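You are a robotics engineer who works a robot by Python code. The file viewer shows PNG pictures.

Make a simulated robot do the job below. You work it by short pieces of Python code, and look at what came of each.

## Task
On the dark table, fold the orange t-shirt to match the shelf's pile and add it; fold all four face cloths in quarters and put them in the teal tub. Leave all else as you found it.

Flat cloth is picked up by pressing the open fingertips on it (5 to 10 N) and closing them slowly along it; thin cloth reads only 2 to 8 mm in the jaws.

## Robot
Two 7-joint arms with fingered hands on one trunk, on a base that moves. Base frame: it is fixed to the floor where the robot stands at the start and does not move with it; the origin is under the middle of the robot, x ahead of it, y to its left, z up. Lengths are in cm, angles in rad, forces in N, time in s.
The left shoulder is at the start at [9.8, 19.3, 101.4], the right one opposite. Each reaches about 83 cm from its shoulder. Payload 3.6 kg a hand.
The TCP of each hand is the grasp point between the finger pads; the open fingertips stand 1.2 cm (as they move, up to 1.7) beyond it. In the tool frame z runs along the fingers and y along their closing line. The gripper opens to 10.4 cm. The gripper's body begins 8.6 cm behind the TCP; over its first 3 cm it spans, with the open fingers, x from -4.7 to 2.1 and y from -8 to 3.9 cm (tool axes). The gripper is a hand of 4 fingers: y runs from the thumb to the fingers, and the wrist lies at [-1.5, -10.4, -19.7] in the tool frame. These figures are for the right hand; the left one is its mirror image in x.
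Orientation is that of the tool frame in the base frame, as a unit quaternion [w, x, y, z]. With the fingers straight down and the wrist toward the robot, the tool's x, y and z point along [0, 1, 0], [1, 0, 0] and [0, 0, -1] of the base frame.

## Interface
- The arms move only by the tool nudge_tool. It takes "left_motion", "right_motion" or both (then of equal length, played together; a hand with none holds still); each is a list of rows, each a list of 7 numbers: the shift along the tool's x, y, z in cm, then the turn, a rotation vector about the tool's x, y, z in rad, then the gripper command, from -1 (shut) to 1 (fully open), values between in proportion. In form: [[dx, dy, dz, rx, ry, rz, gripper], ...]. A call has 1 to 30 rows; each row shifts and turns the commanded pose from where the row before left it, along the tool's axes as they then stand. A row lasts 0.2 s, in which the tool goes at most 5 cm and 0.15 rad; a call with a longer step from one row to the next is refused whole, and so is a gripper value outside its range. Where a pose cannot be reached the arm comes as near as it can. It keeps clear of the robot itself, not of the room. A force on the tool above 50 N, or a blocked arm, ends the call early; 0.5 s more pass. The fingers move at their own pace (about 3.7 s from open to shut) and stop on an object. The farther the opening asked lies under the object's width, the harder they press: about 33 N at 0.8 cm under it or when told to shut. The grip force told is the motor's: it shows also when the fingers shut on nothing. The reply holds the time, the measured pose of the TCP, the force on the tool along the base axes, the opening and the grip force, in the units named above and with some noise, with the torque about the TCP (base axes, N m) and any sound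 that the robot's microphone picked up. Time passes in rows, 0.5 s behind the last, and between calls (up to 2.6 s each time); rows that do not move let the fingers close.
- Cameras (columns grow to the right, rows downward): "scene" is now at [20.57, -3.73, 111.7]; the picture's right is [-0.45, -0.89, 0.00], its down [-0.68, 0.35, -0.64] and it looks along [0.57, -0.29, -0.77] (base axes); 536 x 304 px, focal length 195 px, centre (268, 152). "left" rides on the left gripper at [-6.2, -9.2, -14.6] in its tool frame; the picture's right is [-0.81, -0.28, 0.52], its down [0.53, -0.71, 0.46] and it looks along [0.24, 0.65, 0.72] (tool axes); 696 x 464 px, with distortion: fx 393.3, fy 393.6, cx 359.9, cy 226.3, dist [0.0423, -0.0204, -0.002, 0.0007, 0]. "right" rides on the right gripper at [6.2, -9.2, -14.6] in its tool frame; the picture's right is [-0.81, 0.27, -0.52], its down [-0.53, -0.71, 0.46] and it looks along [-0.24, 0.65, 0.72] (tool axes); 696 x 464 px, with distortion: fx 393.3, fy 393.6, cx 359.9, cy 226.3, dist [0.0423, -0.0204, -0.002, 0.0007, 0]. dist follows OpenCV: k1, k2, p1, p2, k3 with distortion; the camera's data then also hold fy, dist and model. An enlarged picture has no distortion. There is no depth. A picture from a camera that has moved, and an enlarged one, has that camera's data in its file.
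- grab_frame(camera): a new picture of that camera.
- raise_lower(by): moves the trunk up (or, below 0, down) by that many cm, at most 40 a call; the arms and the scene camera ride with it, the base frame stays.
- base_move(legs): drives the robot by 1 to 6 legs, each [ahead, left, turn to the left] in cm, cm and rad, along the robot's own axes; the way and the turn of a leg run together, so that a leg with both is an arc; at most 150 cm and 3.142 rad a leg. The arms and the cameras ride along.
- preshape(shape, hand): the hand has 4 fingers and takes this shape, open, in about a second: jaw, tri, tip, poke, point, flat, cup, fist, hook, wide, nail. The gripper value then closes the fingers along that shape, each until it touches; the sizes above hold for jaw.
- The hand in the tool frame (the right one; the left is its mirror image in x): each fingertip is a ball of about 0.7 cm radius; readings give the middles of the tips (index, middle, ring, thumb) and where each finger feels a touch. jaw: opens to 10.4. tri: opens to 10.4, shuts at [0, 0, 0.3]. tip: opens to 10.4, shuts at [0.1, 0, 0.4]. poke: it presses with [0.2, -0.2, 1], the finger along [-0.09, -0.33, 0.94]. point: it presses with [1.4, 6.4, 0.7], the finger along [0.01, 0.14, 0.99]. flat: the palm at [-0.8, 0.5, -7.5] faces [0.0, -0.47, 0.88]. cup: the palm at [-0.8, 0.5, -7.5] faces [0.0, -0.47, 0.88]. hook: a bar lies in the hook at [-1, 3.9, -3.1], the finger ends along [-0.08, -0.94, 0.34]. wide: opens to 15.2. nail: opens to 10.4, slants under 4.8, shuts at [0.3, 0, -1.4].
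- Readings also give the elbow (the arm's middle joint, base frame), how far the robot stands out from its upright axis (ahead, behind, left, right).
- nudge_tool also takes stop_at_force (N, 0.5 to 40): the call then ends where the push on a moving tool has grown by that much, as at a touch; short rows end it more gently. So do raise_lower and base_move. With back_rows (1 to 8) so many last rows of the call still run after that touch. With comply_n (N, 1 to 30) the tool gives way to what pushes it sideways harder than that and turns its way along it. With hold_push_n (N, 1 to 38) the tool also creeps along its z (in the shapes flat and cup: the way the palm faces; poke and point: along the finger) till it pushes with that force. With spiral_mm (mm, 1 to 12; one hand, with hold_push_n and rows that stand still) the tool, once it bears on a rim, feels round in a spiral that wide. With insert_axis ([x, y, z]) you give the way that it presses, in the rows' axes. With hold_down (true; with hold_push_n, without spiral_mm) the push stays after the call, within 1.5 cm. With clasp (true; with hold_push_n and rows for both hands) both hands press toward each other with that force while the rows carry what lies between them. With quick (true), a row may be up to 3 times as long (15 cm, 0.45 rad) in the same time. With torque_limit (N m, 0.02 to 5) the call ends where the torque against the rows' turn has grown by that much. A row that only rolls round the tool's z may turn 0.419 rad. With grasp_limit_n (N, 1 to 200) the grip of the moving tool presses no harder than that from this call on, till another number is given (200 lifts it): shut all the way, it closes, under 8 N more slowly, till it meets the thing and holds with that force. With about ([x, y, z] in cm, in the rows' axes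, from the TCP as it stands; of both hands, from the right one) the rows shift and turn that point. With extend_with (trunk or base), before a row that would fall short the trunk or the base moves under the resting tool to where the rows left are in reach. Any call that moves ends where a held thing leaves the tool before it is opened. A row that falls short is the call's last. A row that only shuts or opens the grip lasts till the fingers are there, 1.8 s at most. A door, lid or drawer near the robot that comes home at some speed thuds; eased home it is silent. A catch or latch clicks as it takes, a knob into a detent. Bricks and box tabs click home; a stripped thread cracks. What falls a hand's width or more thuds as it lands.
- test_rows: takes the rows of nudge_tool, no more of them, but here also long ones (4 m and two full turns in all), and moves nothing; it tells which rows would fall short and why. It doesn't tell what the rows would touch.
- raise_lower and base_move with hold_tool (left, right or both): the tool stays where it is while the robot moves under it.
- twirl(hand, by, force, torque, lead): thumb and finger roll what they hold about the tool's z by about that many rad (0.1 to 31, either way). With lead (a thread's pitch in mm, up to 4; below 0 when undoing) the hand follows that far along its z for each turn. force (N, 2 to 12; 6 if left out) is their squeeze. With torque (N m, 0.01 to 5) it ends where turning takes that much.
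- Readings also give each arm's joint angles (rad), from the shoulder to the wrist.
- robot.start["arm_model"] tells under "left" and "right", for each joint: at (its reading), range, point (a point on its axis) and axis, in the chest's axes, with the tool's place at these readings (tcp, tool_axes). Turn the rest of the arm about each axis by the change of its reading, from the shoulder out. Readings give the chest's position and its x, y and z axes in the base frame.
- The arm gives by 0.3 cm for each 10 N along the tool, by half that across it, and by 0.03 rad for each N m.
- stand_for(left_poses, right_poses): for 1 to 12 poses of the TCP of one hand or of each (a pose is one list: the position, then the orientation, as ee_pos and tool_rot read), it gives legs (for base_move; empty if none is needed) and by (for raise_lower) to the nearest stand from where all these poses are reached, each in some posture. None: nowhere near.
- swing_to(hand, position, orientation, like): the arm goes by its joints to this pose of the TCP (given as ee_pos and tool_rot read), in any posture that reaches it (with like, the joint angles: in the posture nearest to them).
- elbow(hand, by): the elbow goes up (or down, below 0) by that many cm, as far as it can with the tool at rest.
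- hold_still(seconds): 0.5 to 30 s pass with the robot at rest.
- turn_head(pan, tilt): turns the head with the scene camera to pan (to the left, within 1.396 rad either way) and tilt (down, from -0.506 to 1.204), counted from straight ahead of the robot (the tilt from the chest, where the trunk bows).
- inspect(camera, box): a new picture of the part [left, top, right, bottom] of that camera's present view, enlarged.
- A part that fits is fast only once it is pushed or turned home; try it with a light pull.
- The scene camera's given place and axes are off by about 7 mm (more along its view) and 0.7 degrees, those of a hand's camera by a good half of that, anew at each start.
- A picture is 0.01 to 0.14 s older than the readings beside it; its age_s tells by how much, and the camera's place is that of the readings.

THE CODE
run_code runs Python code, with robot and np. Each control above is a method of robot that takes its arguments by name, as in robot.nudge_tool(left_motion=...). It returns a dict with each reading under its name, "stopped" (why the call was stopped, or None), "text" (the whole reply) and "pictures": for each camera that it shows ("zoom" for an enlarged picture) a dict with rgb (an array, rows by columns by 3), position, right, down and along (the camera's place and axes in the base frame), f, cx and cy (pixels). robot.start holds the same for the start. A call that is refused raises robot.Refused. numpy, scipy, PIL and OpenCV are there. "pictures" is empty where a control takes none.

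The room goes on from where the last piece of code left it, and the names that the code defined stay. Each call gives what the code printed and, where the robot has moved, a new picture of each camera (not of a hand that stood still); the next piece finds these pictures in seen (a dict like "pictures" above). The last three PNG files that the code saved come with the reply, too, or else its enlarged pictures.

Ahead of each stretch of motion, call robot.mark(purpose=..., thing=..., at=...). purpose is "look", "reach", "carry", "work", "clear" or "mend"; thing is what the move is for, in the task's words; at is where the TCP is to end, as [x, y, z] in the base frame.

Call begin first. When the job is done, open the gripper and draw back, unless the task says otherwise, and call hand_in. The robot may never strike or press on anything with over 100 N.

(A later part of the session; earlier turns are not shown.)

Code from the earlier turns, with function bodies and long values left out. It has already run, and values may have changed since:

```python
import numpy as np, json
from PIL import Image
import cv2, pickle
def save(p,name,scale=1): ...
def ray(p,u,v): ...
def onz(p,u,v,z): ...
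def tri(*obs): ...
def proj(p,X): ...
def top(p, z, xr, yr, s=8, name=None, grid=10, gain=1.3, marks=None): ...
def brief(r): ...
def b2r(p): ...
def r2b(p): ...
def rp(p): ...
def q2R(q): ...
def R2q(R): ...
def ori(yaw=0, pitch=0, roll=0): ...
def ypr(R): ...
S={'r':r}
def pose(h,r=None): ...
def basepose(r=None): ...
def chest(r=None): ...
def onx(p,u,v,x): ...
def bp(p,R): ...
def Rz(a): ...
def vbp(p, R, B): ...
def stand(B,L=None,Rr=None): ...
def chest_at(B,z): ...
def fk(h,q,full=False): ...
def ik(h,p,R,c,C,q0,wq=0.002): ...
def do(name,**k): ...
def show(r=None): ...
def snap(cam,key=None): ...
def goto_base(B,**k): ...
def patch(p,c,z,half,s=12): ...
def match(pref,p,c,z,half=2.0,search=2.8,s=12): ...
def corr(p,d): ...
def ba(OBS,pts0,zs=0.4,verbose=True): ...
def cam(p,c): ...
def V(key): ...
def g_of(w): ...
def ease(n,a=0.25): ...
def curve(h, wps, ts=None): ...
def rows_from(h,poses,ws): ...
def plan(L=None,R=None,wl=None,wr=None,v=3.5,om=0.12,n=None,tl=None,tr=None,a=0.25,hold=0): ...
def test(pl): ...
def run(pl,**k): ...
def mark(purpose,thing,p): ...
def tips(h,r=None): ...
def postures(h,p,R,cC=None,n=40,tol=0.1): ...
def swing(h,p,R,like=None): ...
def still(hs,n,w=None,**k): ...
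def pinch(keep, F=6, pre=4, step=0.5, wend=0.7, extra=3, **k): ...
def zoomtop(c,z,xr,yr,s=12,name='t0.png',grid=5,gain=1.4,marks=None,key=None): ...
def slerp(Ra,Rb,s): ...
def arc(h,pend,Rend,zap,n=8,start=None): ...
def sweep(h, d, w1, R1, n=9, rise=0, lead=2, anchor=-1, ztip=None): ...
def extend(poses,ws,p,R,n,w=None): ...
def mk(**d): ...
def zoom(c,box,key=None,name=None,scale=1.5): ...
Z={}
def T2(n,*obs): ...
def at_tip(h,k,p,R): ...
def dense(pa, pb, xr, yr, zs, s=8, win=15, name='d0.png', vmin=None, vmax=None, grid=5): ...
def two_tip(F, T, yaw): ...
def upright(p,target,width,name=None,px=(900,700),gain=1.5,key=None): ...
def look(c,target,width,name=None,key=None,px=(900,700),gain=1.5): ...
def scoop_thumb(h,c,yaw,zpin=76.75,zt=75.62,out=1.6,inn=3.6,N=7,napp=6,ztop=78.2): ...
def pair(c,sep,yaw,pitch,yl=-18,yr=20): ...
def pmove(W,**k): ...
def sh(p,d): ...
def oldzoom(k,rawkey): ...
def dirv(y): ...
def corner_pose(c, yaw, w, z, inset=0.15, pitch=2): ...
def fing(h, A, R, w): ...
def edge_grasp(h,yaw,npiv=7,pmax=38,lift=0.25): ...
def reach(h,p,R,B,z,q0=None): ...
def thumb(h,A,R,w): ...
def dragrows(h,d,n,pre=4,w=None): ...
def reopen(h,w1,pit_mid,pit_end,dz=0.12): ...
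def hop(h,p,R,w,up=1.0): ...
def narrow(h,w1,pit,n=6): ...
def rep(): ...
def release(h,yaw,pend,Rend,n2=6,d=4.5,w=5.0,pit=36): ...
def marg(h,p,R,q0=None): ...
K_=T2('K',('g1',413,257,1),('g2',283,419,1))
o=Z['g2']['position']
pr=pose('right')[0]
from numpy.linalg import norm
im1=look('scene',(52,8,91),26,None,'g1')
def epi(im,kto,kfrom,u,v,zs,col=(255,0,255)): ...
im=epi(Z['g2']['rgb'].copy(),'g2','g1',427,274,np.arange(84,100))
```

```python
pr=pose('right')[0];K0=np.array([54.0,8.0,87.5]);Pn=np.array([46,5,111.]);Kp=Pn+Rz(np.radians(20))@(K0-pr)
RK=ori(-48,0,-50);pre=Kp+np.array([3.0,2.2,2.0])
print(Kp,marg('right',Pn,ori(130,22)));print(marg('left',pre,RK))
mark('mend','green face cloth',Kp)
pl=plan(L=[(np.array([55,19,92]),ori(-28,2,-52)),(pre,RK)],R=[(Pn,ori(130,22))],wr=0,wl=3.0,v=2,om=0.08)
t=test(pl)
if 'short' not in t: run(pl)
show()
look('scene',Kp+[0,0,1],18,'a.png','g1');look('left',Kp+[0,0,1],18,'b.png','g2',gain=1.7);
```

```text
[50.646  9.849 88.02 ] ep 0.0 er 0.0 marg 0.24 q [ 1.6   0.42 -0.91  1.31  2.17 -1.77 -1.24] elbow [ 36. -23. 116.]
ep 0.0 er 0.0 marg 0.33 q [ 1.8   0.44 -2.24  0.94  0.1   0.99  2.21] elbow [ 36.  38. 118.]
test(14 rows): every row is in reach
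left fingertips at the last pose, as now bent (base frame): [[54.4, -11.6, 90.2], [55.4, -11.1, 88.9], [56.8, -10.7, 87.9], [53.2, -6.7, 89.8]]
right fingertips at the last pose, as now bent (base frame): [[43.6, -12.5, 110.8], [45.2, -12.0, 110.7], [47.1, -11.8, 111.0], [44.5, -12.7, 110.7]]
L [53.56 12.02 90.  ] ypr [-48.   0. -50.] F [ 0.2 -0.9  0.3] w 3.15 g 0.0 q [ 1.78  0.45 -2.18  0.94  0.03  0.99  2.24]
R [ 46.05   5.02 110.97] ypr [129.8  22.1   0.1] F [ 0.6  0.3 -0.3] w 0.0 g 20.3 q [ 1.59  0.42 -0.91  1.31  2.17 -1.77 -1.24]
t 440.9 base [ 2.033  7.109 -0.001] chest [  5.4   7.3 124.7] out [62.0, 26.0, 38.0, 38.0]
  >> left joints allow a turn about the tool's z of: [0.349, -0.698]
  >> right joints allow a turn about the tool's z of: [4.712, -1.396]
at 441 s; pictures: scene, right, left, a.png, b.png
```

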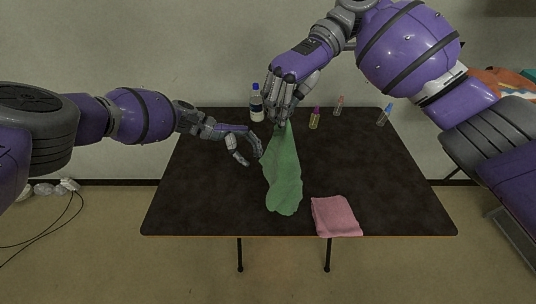

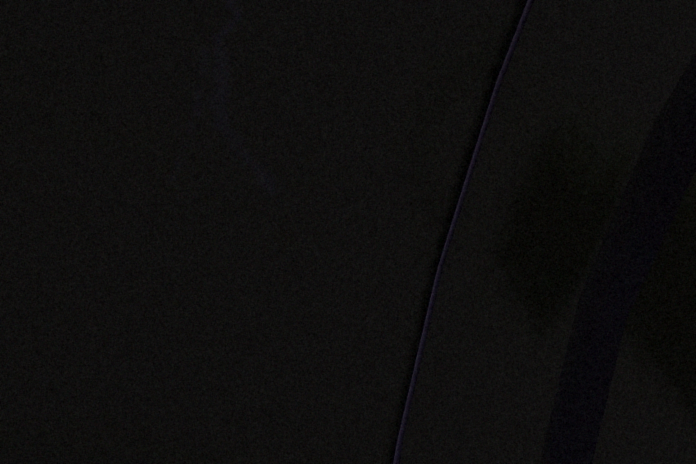

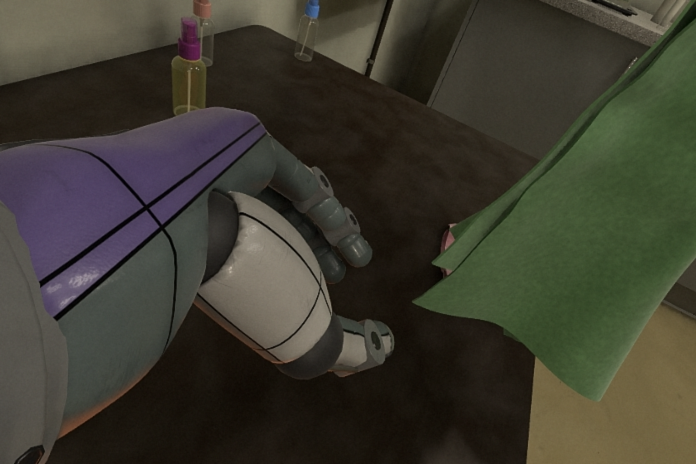

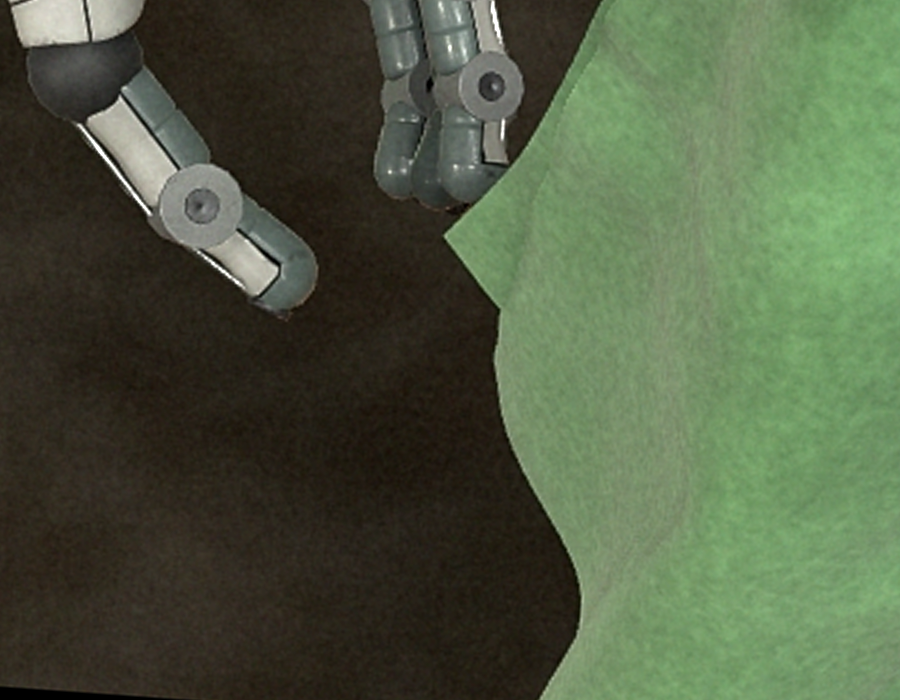

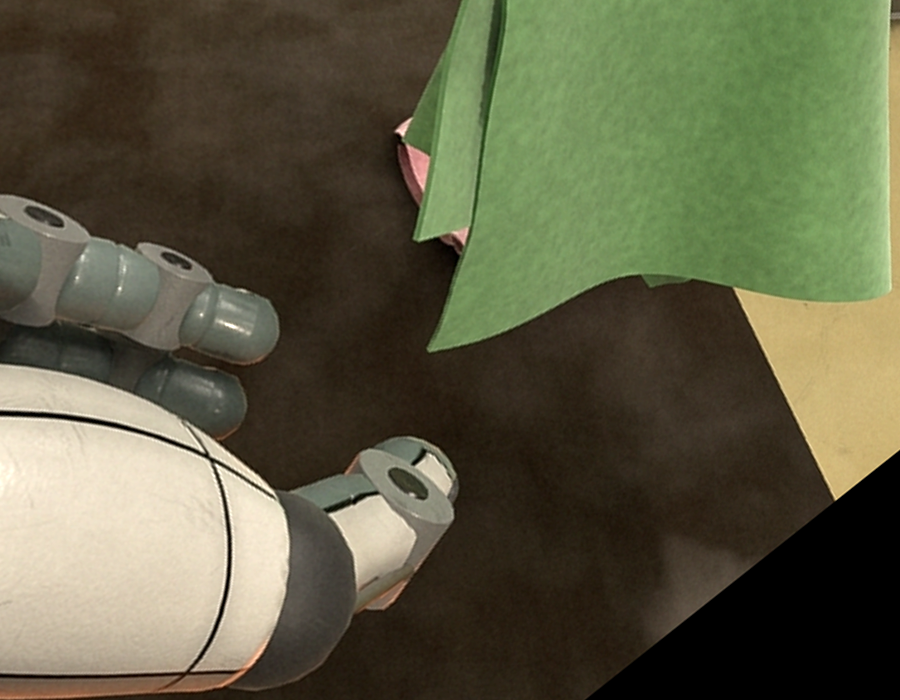

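```python
K2=T2('other',('g1',444,236,1),('g2',415,241,1));pr=pose('right')[0]
for zz in (87,88,89,90,91): X=onz(Z['g2'],428,351,zz);print(X,round(norm(X-pr),1),np.round(proj(Z['g1'],X)))
for zz in (87,88,89,90,91): X=onz(Z['g2'],640,275,zz);print('low',X,round(norm(X-pr),1),np.round(proj(Z['g1'],X)))
im=epi(Z['g1']['rgb'].copy(),'g1','g2',428,351,np.arange(85,94));im=epi(im,'g1','g2',640,275,np.arange(85,94),(255,255,0));Image.fromarray(im).save('a.png')
```

```text
other [51.24  9.98 92.01] [0.07, 0.07]
[50.887  7.945 87.   ] 24.6 [543. 405.]
[50.986  8.872 88.   ] 23.8 [499. 369.]
[51.084  9.798 89.   ] 23.0 [454. 333.]
[51.182 10.724 90.   ] 22.3 [408. 296.]
[51.28  11.651 91.   ] 21.7 [361. 258.]
low [45.468  6.14  87.   ] 24.0 [617. 639.]
low [45.884  7.172 88.   ] 23.1 [567. 590.]
low [46.299  8.204 89.   ] 22.2 [516. 540.]
low [46.714  9.236 90.   ] 21.4 [464. 489.]
low [47.13  10.268 91.   ] 20.7 [411. 437.]
at 441 s; pictures: a.png
```

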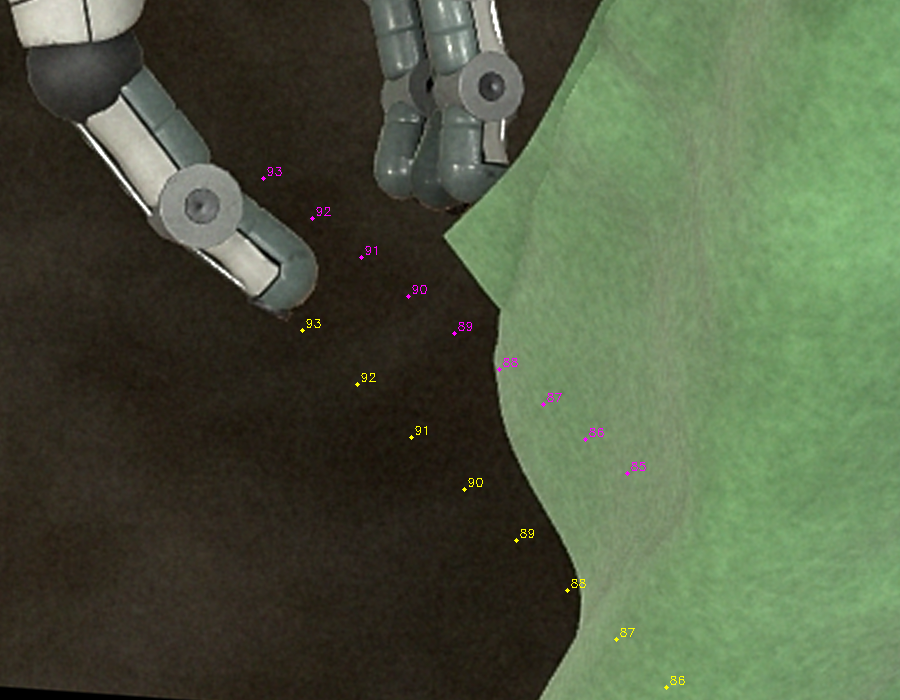

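```python
Gk=np.array([49.7,8.4,89.15])
pl=plan(L=[(Gk+[2.6,1.1,0.1],RK),(Gk,RK)],wl=3.0,v=1.1,om=0.08)
t=test(pl)
if 'short' not in t:
    run(pl);look('left',Gk,12,'a.png','g2',gain=1.7);look('scene',Gk,14,'c.png','g1')
show()
```

```text
test(7 rows): every row is in reach
left fingertips at the last pose, as now bent (base frame): [[49.4, -13.2, 89.4], [50.4, -12.8, 88.1], [51.7, -12.4, 87.0], [48.3, -8.8, 89.0]]
L [49.77  8.42 89.18] ypr [-47.9   0.  -49.9] F [ 0.5 -0.5  0.6] w 3.15 g 0.0 q [ 1.8   0.49 -2.18  1.2   0.02  0.77  2.24]
R [ 46.04   5.01 110.97] ypr [129.8  22.1   0.1] F [ 0.7  0.2 -0.3] w 0.0 g 19.6 q [ 1.59  0.42 -0.91  1.31  2.17 -1.77 -1.24]
t 442.8 base [ 2.033  7.109 -0.001] chest [  5.4   7.3 124.7] out [62.0, 26.0, 40.0, 38.0]
  >> left joints allow a turn about the tool's z of: [0.698, -0.524]
at 443 s; pictures: scene, left, a.png, c.png
```

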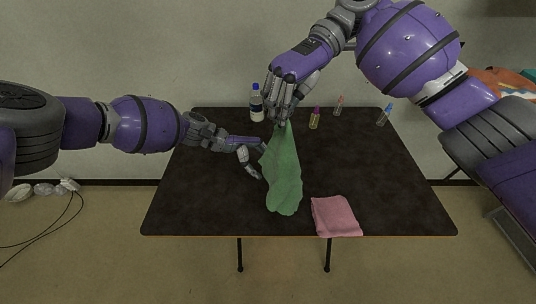

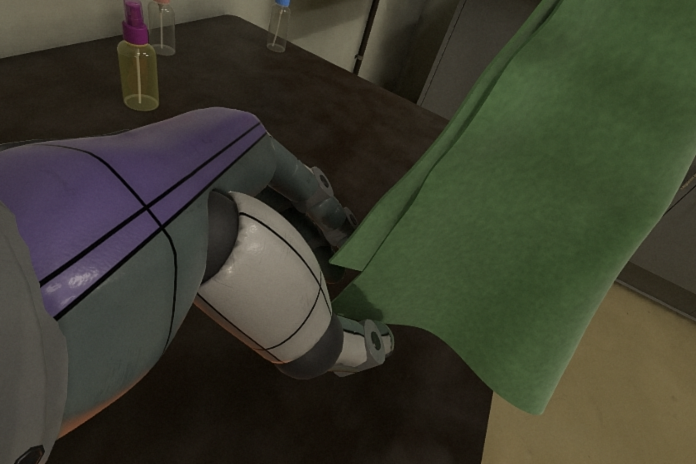

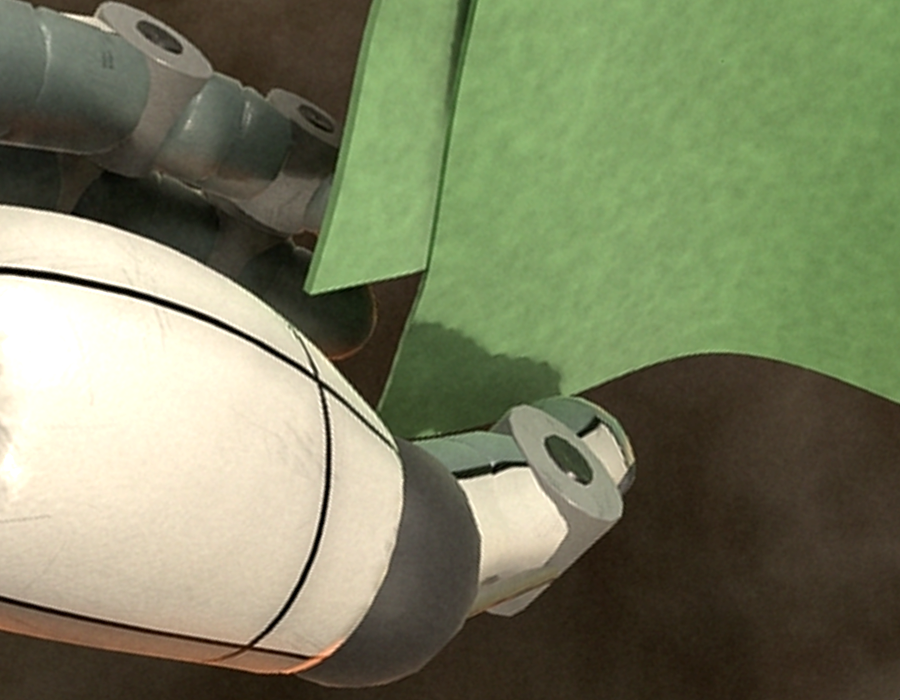

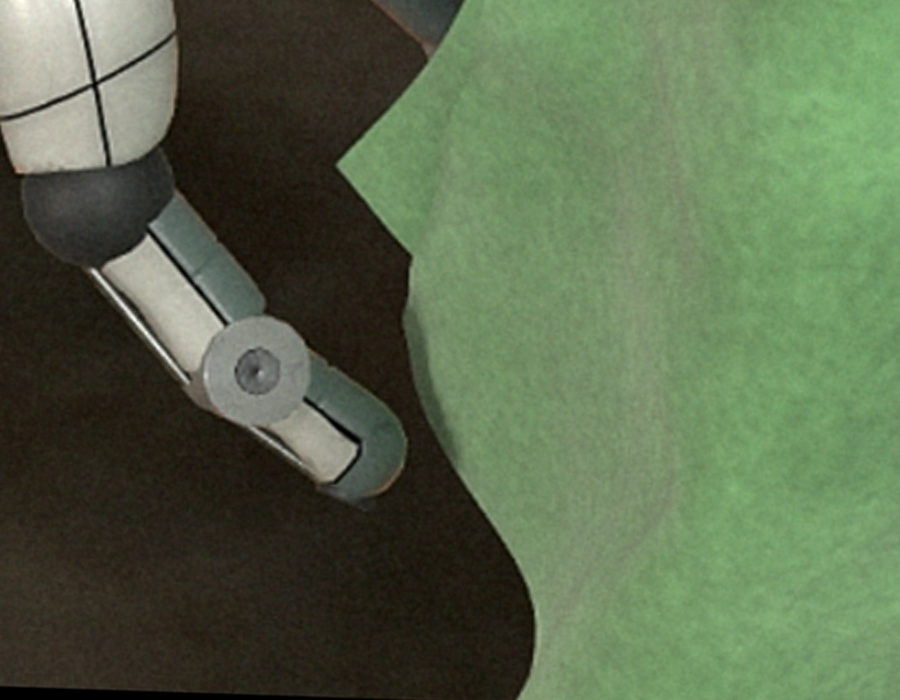

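```python
p,R_=pose('left');q=p+[-0.55,-0.2,0.1]
run(mk(left=([(p+(q-p)*0.5,R_),(q,R_),(q,R_),(q,R_),(q,R_),(q,R_),(q,R_)],[2.8,2.3,1.8,1.2,0,0,0])),grasp_limit_n=20)
if S['r']['left_grip_force']<12: still(['left'],3,w=0,grasp_limit_n=20)
show()
look('left',q,12,'a.png','g2',gain=1.7)
Lf=(np.array([56,25,104.]),ori(-3,30,8));Rf=(np.array([56,4,104.]),ori(3,30,-8))
mark('work','green face cloth',Rf[0])
pl=plan(L=[(q+[0.5,2,2.5],slerp(R_,Lf[1],0.12)),(np.array([53,18,97.5]),slerp(R_,Lf[1],0.55)),Lf],tl=[0.15,0.55,1],R=[(np.array([51,3.5,108.5]),ori(65,26,-3)),Rf],tr=[0.5,1],wl=0,wr=0,v=2.5,om=0.12)
t=test(pl)
if 'short' not in t: run(pl)
show()
look('scene',(56,14,93),40,'b.png','g1')
```

```text
L [49.23  8.29 89.28] ypr [-47.9  -0.  -50. ] F [ 0.7 -0.5  0.4] w 0.23 g 20.1 q [ 1.8   0.51 -2.18  1.23  0.01  0.75  2.24]
R [ 46.04   5.01 110.97] ypr [129.8  22.1   0.1] F [ 0.6  0.1 -0.5] w 0.0 g 20.2 q [ 1.59  0.42 -0.91  1.31  2.17 -1.77 -1.24]
t 446.5 base [ 2.033  7.109 -0.001] chest [  5.4   7.3 124.7] out [62.0, 26.0, 40.0, 38.0]
  >> left_mean force: [0.33, -0.82, 0.39]
  >> right_mean force: [0.66, 0.04, -0.45]
  >> left joints allow a turn about the tool's z of: [0.698, -0.524]
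test(25 rows): every row is in reach
left fingertips at the last pose, as now bent (base frame): [[62.0, 1.1, 104.1], [61.6, 3.0, 103.7], [62.4, 4.6, 104.3], [60.9, 2.0, 103.6]]
right fingertips at the last pose, as now bent (base frame): [[54.3, -16.9, 103.8], [53.7, -18.5, 103.9], [52.4, -19.8, 104.4], [53.5, -17.4, 103.8]]
L [ 56.02  24.94 103.88] ypr [-3.  29.9  7.7] F [ 0.3 -0.8 -0.2] w 0.18 g 20.0 q [ 2.18  0.91 -2.17  2.26  0.17 -1.27  1.77]
R [ 56.03   4.03 104.06] ypr [ 3.1 30.  -7.9] F [-1.  -1.2  1. ] w 0.0 g 19.7 q [ 1.18  0.39 -1.05  2.1  -0.16 -1.65  0.98]
t 453.1 base [ 2.033  7.109 -0.001] chest [  5.4   7.3 124.7] out [56.0, 26.0, 50.0, 36.0]
  >> left joints allow a turn about the tool's z of: [1.047, -1.571]
  >> right joints allow a turn about the tool's z of: [1.047, -4.538]
at 455 s; pictures: scene, right, left, a.png, b.png
```

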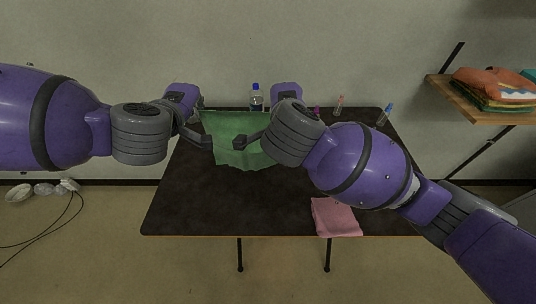

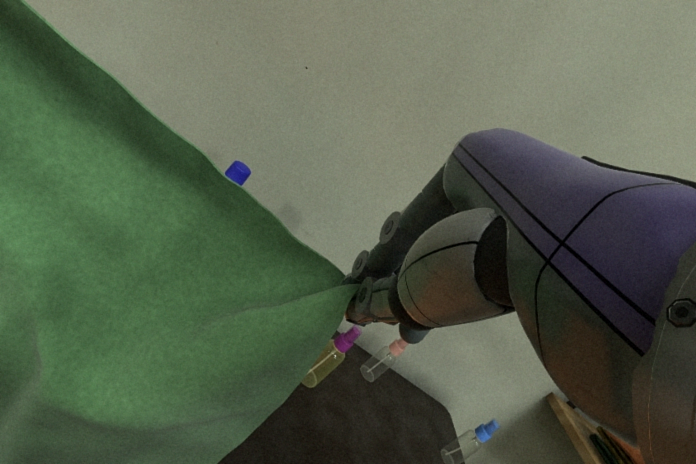

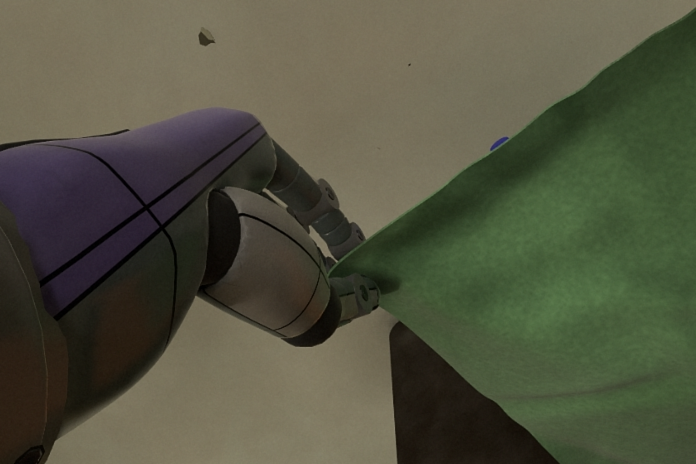

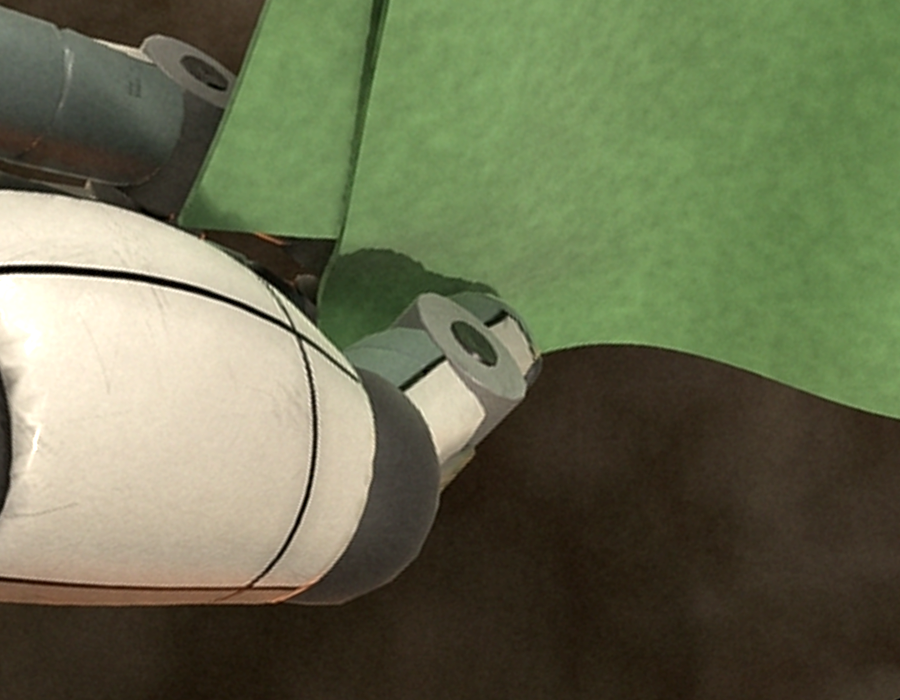

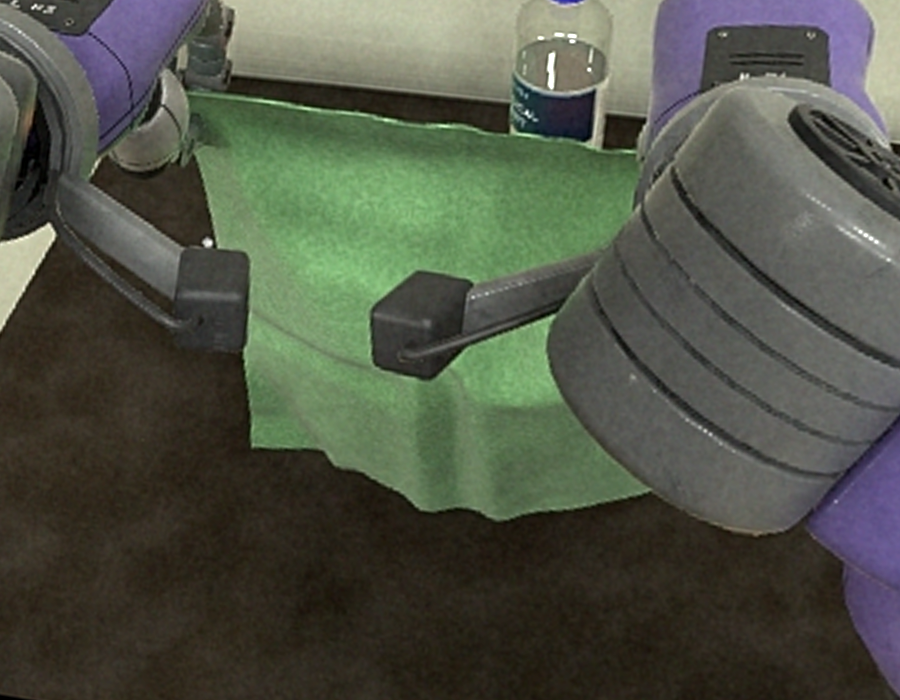

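```python
def pw(x,z,pit,yc=14.5,sep=21.7,yaw=3,roll=8):
    return (np.array([x,yc+sep/2,z]),ori(-yaw,pit,roll)),(np.array([x,yc-sep/2,z]),ori(yaw,pit,-roll))
W=[pw(44,103.5,22),pw(34,99.5,12),pw(32.5,93,8),pw(33.5,88,8),pw(40,84,12),pw(52,82.5,16),pw(62,82,20)]
pl=pmove(W,wl=0,wr=0,v=2.4,om=0.1,a=0.12)
t=test(pl)
for w in W: print(marg('left',*w[0])[:24],'|',marg('right',*w[1])[:24])
```

```text
test(35 rows): left hand would fall short: row 3, 4, 5, 6 (row 3: joint 4 at its end (1 is at the shoulder); short by 1.0 cm and 0.017 rad; another posture of the arm reaches the last pose; with extend_with the robot looks for a place from which the rows are in reach)
right hand would fall short: row 5, 6 (row 5: joint 4, 6 at its end (1 is at the shoulder); short by 2.0 cm and 0.017 rad; another posture of the arm reaches the last pose; with extend_with the robot looks for a place from which the rows are in reach)
left fingertips at the last pose, as now bent (base frame): [[67.9, -0.8, 82.0], [67.2, 1.2, 81.9], [68.2, 2.7, 82.4], [66.8, 0.1, 81.9]]
right fingertips at the last pose, as now bent (base frame): [[59.9, -19.7, 81.7], [59.0, -21.0, 81.7], [57.8, -22.5, 82.4], [58.8, -19.9, 81.7]]
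ep 3.2 er 5.9 marg 0.03  | ep 0.0 er 0.0 marg 0.03 
ep 6.4 er 16.9 marg 0.03 | ep 1.8 er 5.0 marg 0.03 
ep 5.9 er 9.7 marg 0.03  | ep 0.6 er 1.5 marg 0.03 
ep 2.7 er 1.3 marg 0.03  | ep 0.0 er 0.0 marg 0.09 
ep 0.0 er 0.0 marg 0.19  | ep 0.0 er 0.0 marg 0.35 
ep 0.0 er 0.0 marg 0.30  | ep 0.0 er 0.0 marg 0.65 
ep 0.0 er 0.0 marg 0.37  | ep 0.0 er 0.0 marg 0.69
at 456 s; pictures: scene
```

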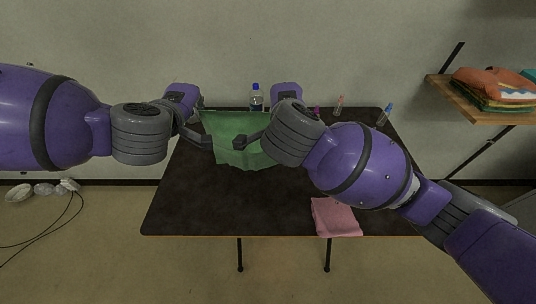

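```python
W=[pw(50.5,102,28,sep=21.8),pw(50.5,98,26,sep=21.8),pw(55,93,24,sep=21.8),pw(62,87,22,sep=21.8),pw(68,84.5,22,sep=21.8)]
pl=pmove(W,wl=0,wr=0,v=2.0,om=0.1,a=0.15)
mark('work','green face cloth',W[-1][1][0])
t=test(pl)
if 'short' not in t: run(pl)
show()
zoomtop('scene',75.2,(38,72),(-4,32),s=20,name='t0.png',grid=5);
look('left',(58,14.5,77),30,'a.png',gain=1.7);look('right',(58,14.5,77),30,'b.png',gain=1.7);
```

```text
test(21 rows): every row is in reach
left fingertips at the last pose, as now bent (base frame): [[73.4, -3.0, 84.6], [72.8, -1.0, 84.4], [73.7, 0.5, 84.9], [72.3, -2.1, 84.4]]
right fingertips at the last pose, as now bent (base frame): [[65.4, -22.0, 84.3], [64.5, -23.3, 84.2], [63.4, -24.8, 84.9], [64.3, -22.2, 84.2]]
L [68.02 25.4  84.53] ypr [-3.2 22.1  8.2] F [ 0.4 -1.6 -0.4] w 0.18 g 19.9 q [ 1.72  0.56 -2.08  1.36  0.07 -0.8   1.83]
R [68.04  3.58 84.52] ypr [ 3.  22.2 -8.4] F [-1.   0.   0.7] w 0.0 g 19.1 q [ 1.17  0.21 -1.12  1.21 -0.19 -0.99  1.13]
t 460.1 base [ 2.033  7.109 -0.001] chest [  5.4   7.3 124.6] out [69.0, 26.0, 41.0, 31.0]
  >> left joints allow a turn about the tool's z of: [1.745, -1.745]
  >> right joints allow a turn about the tool's z of: [1.047, -0.873]
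at 460 s; pictures: scene, right, left, t0.png, a.png, b.png
```

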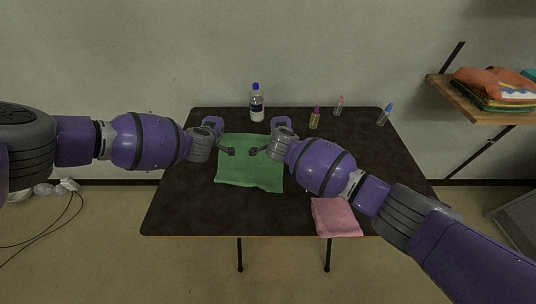

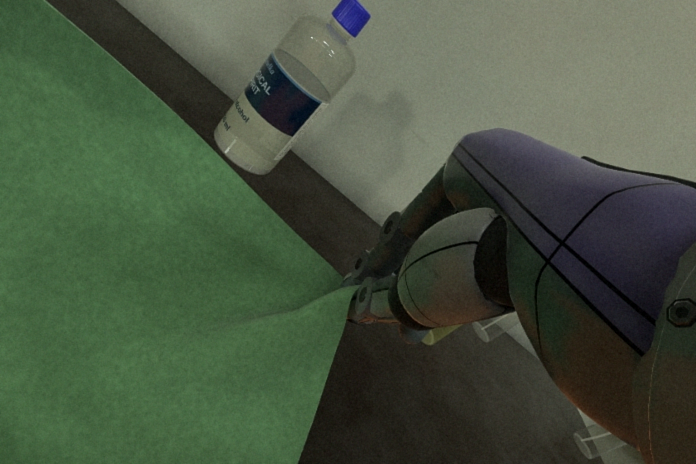

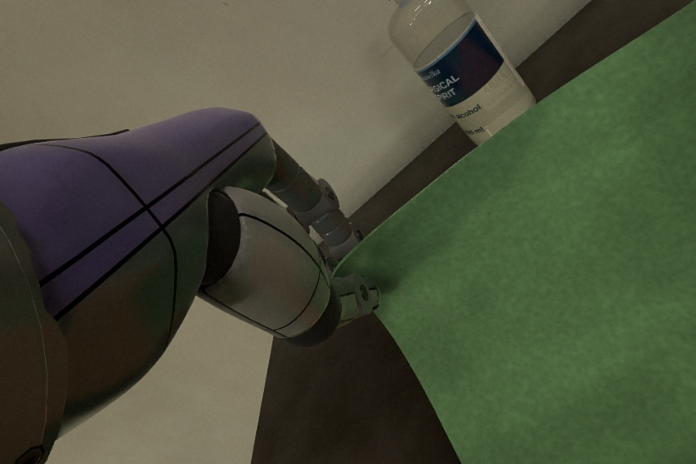

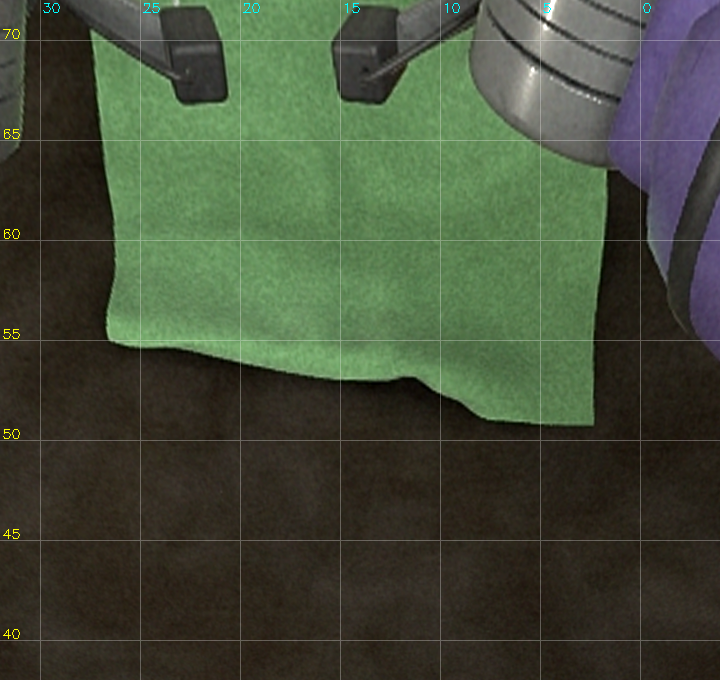

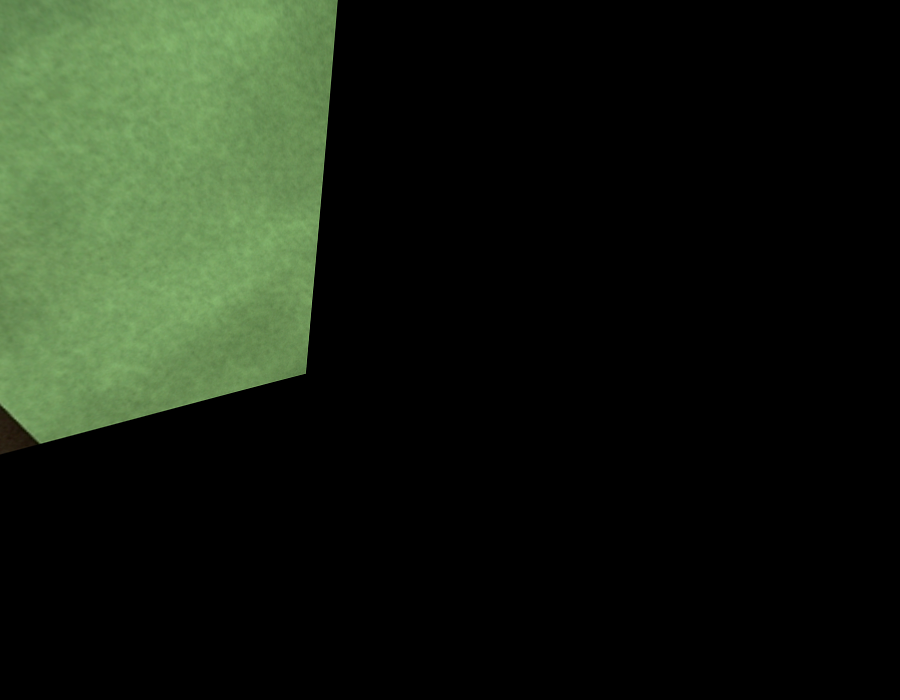

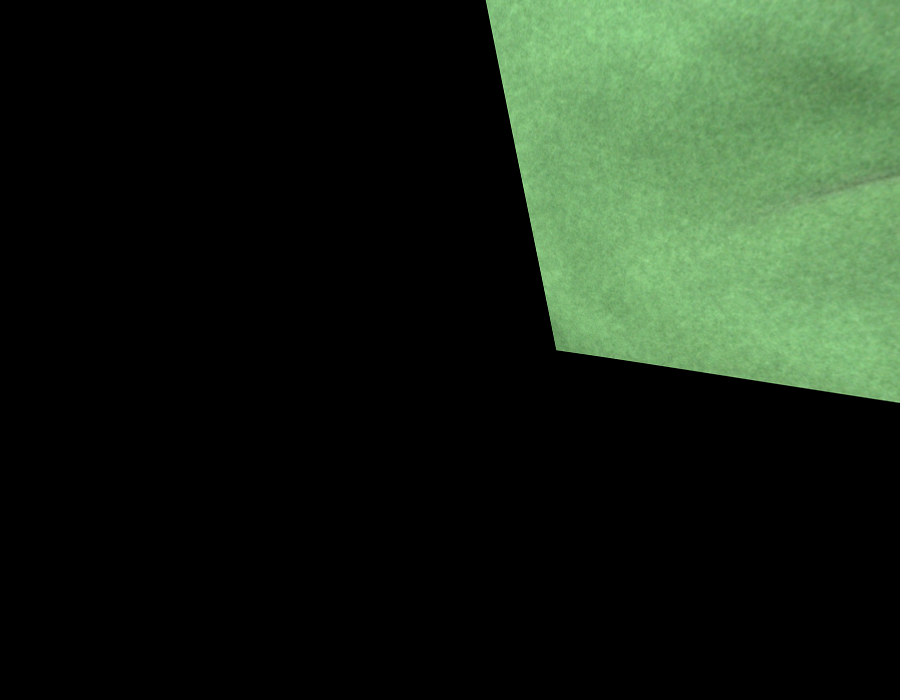

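```python
mark('mend','green face cloth',(68,3.6,84.5))
W=[pw(64,92,22,sep=21.9),pw(57,100.5,24,sep=21.9),pw(51,104,26,sep=21.9)]
pl=pmove(W,wl=0,wr=0,v=2.6,om=0.1,a=0.3)
t=test(pl)
if 'short' not in t: run(pl)
show()
look('scene',(51,14.5,88),36,'a.png','g1');
```

```text
test(14 rows): every row is in reach
left fingertips at the last pose, as now bent (base frame): [[57.7, 3.4, 104.2], [57.1, 5.5, 103.9], [58.0, 7.0, 104.4], [56.6, 4.3, 103.9]]
right fingertips at the last pose, as now bent (base frame): [[49.6, -15.7, 103.8], [48.8, -17.0, 103.8], [47.5, -18.5, 104.4], [48.5, -16.0, 103.7]]
L [ 50.96  25.45 104.07] ypr [-2.9 26.1  7.8] F [ 0.4 -2.1 -0.2] w 0.18 g 20.0 q [ 2.14  1.01 -2.08  2.43  0.23 -1.36  1.67]
R [ 51.01   3.45 104.07] ypr [ 3.2 25.7 -8. ] F [-0.7  0.4  0.8] w 0.0 g 19.7 q [ 1.18  0.42 -1.08  2.26 -0.09 -1.83  0.99]
t 463.5 base [ 2.033  7.109 -0.001] chest [  5.4   7.3 124.6] out [52.0, 26.0, 51.0, 36.0]
  >> left joints allow a turn about the tool's z of: [1.047, -1.396]
  >> right joints allow a turn about the tool's z of: [1.047, -4.712]
at 465 s; pictures: scene, right, left, a.png
```

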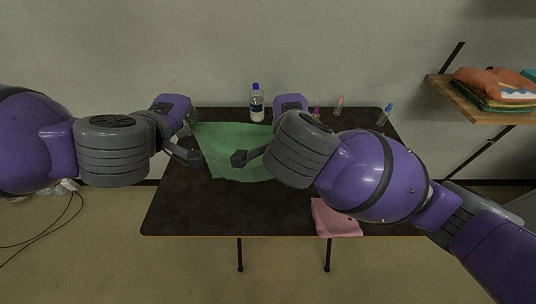

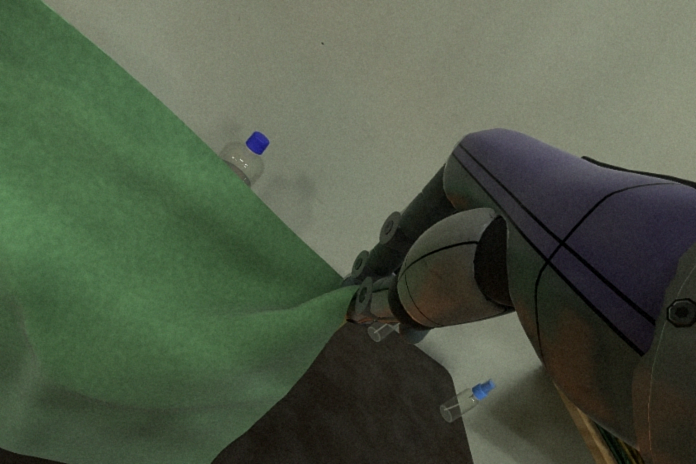

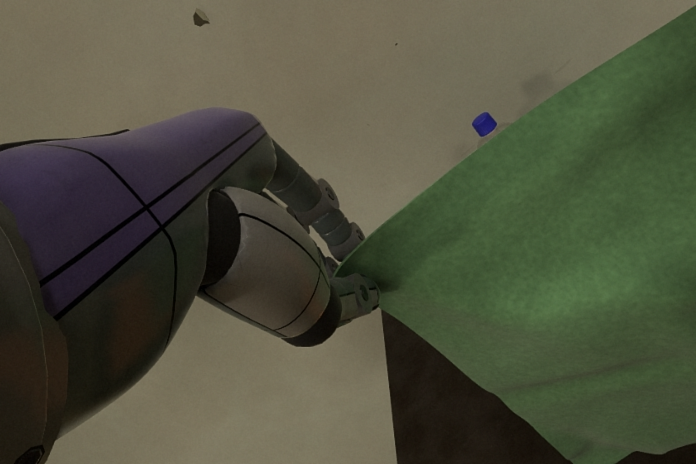

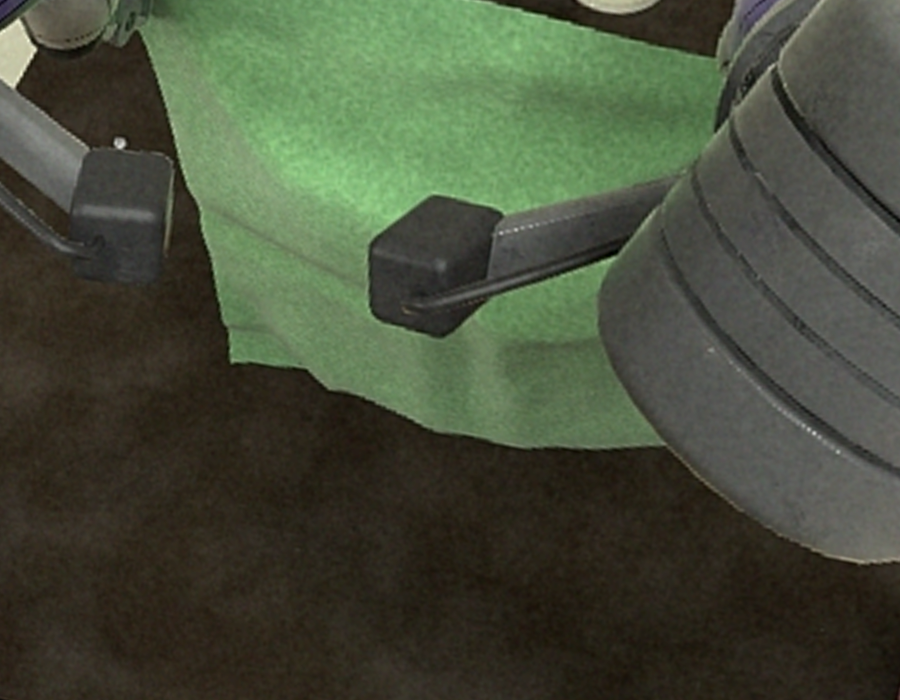

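```python
W=[pw(58,104,26,sep=21.8),pw(59,101.5,26,sep=21.8),pw(54,96.5,24,sep=21.8),pw(47,90,20,sep=21.8),pw(40,84.5,16,sep=21.8)]
pl=pmove(W,wl=0,wr=0,v=2.0,om=0.1,a=0.15)
mark('work','green face cloth',W[-1][1][0])
t=test(pl)
if 'short' not in t: run(pl)
show()
zoomtop('scene',75.2,(38,72),(-4,32),s=20,name='t0.png',grid=5);
```

```text
test(24 rows): every row is in reach
left fingertips at the last pose, as now bent (base frame): [[47.5, 7.5, 84.4], [46.8, 9.6, 84.3], [47.8, 11.0, 84.9], [46.4, 8.4, 84.4]]
right fingertips at the last pose, as now bent (base frame): [[39.4, -11.3, 84.0], [38.7, -12.7, 84.1], [37.5, -14.2, 84.8], [38.4, -11.6, 84.1]]
L [40.   25.45 84.43] ypr [-2.9 16.   8. ] F [ 0.5 -1.3  0. ] w 0.18 g 20.1 q [ 1.52  0.94 -2.17  2.33 -0.24 -1.46  1.85]
R [40.07  3.66 84.41] ypr [ 2.8 16.4 -7.8] F [-0.8  0.   0.4] w 0.0 g 20.3 q [ 0.79  0.5  -1.36  2.17 -0.42 -1.65  1.25]
t 470.8 base [ 2.033  7.109 -0.001] chest [  5.4   7.3 124.7] out [41.0, 26.0, 50.0, 38.0]
  >> left joints allow a turn about the tool's z of: [1.222, -0.698]
  >> right joints allow a turn about the tool's z of: [1.222, -5.411]
at 471 s; pictures: scene, right, left, t0.png
```

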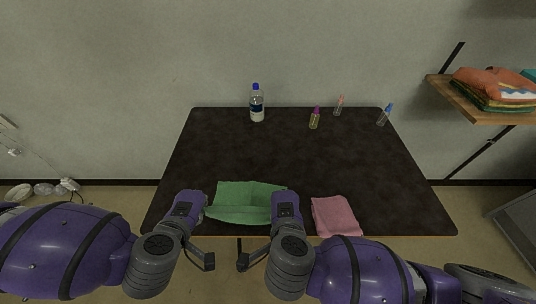

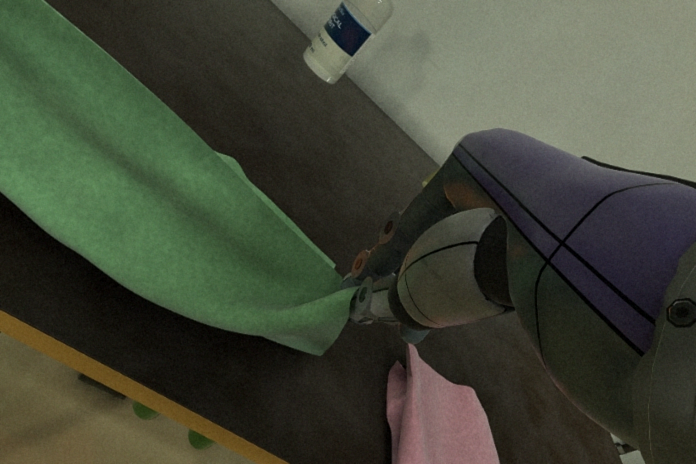

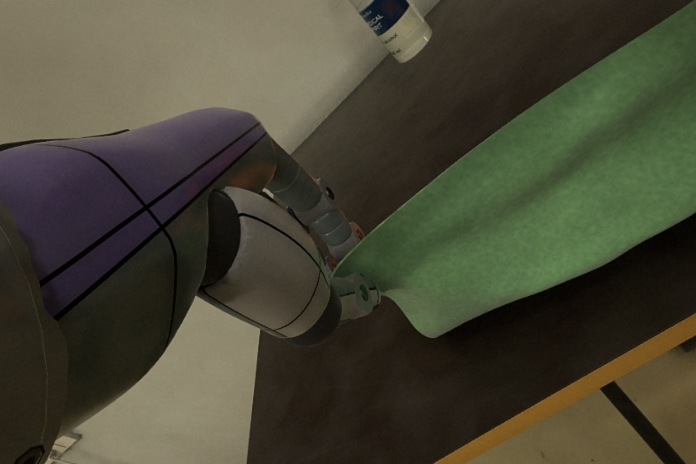

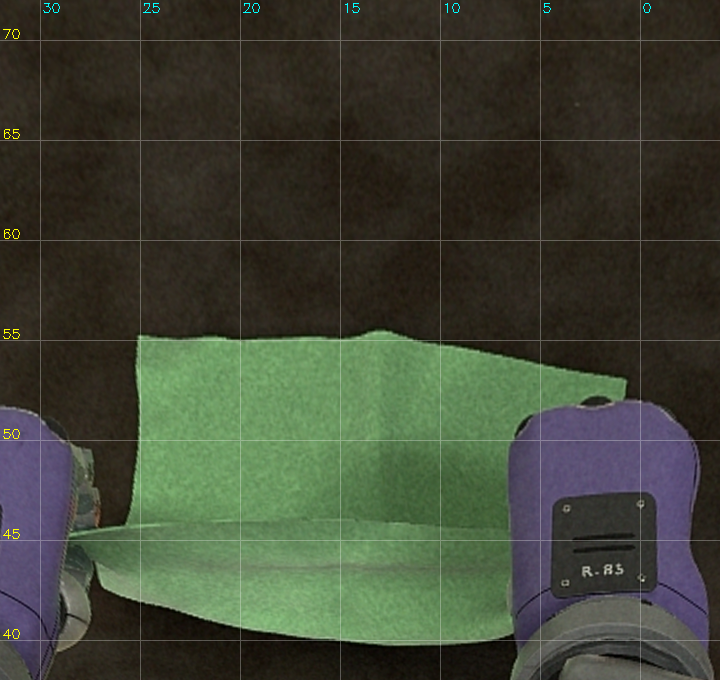

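```python
def pw2(pl_,pr_,pit,yaw=-3,roll=8):
    return (np.array(pl_,float),ori(yaw-2,pit,roll)),(np.array(pr_,float),ori(yaw+2,pit,-roll))
W=[pw2((44,25,85.6),(43.4,3.2,85.6),5,-1),pw2((49,24.4,83.2),(48,2.6,83.2),-10,-2),pw2((53,24.0,79.3),(51.7,2.2,79.3),-22)]
pl=pmove(W,wl=0,wr=0,v=1.6,om=0.09,a=0.25)
mark('work','green face cloth',(52.7,2.1,77.3))
t=test(pl)
if 'short' not in t: run(pl)
show()
zoomtop('scene',75.4,(36,62),(-4,32),s=24,name='t0.png',grid=5);
look('left',(53,22,77),18,'a.png','g2',gain=1.7);look('right',(52,4,77),18,'b.png','g3',gain=1.7);
```

```text
test(14 rows): every row is in reach
left fingertips at the last pose, as now bent (base frame): [[58.7, 1.4, 78.5], [58.3, 3.4, 79.4], [59.6, 4.7, 79.6], [57.9, 2.2, 79.4]]
right fingertips at the last pose, as now bent (base frame): [[49.4, -17.0, 78.5], [48.6, -18.3, 78.7], [47.8, -19.9, 79.6], [48.5, -17.2, 79.1]]
L [53.02 23.97 79.31] ypr [ -5.  -22.3   8. ] F [ 0.5 -1.  -0.1] w 0.0 g 20.4 q [ 1.75  0.55 -2.04  1.43  1.13 -0.93  0.99]
R [51.69  2.3  79.33] ypr [ -0.8 -22.2  -7.8] F [-0.4  1.5 -0.7] w 0.0 g 20.0 q [ 1.09  0.24 -0.99  1.36  0.44 -1.55  0.79]
t 474.0 base [ 2.033  7.109 -0.001] chest [  5.4   7.3 124.7] out [58.0, 26.0, 41.0, 32.0]
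  >> left joints allow a turn about the tool's z of: [1.396, -1.396]
  >> right joints allow a turn about the tool's z of: [1.047, -1.571]
at 480 s; pictures: scene, right, left, t0.png, a.png, b.png
```

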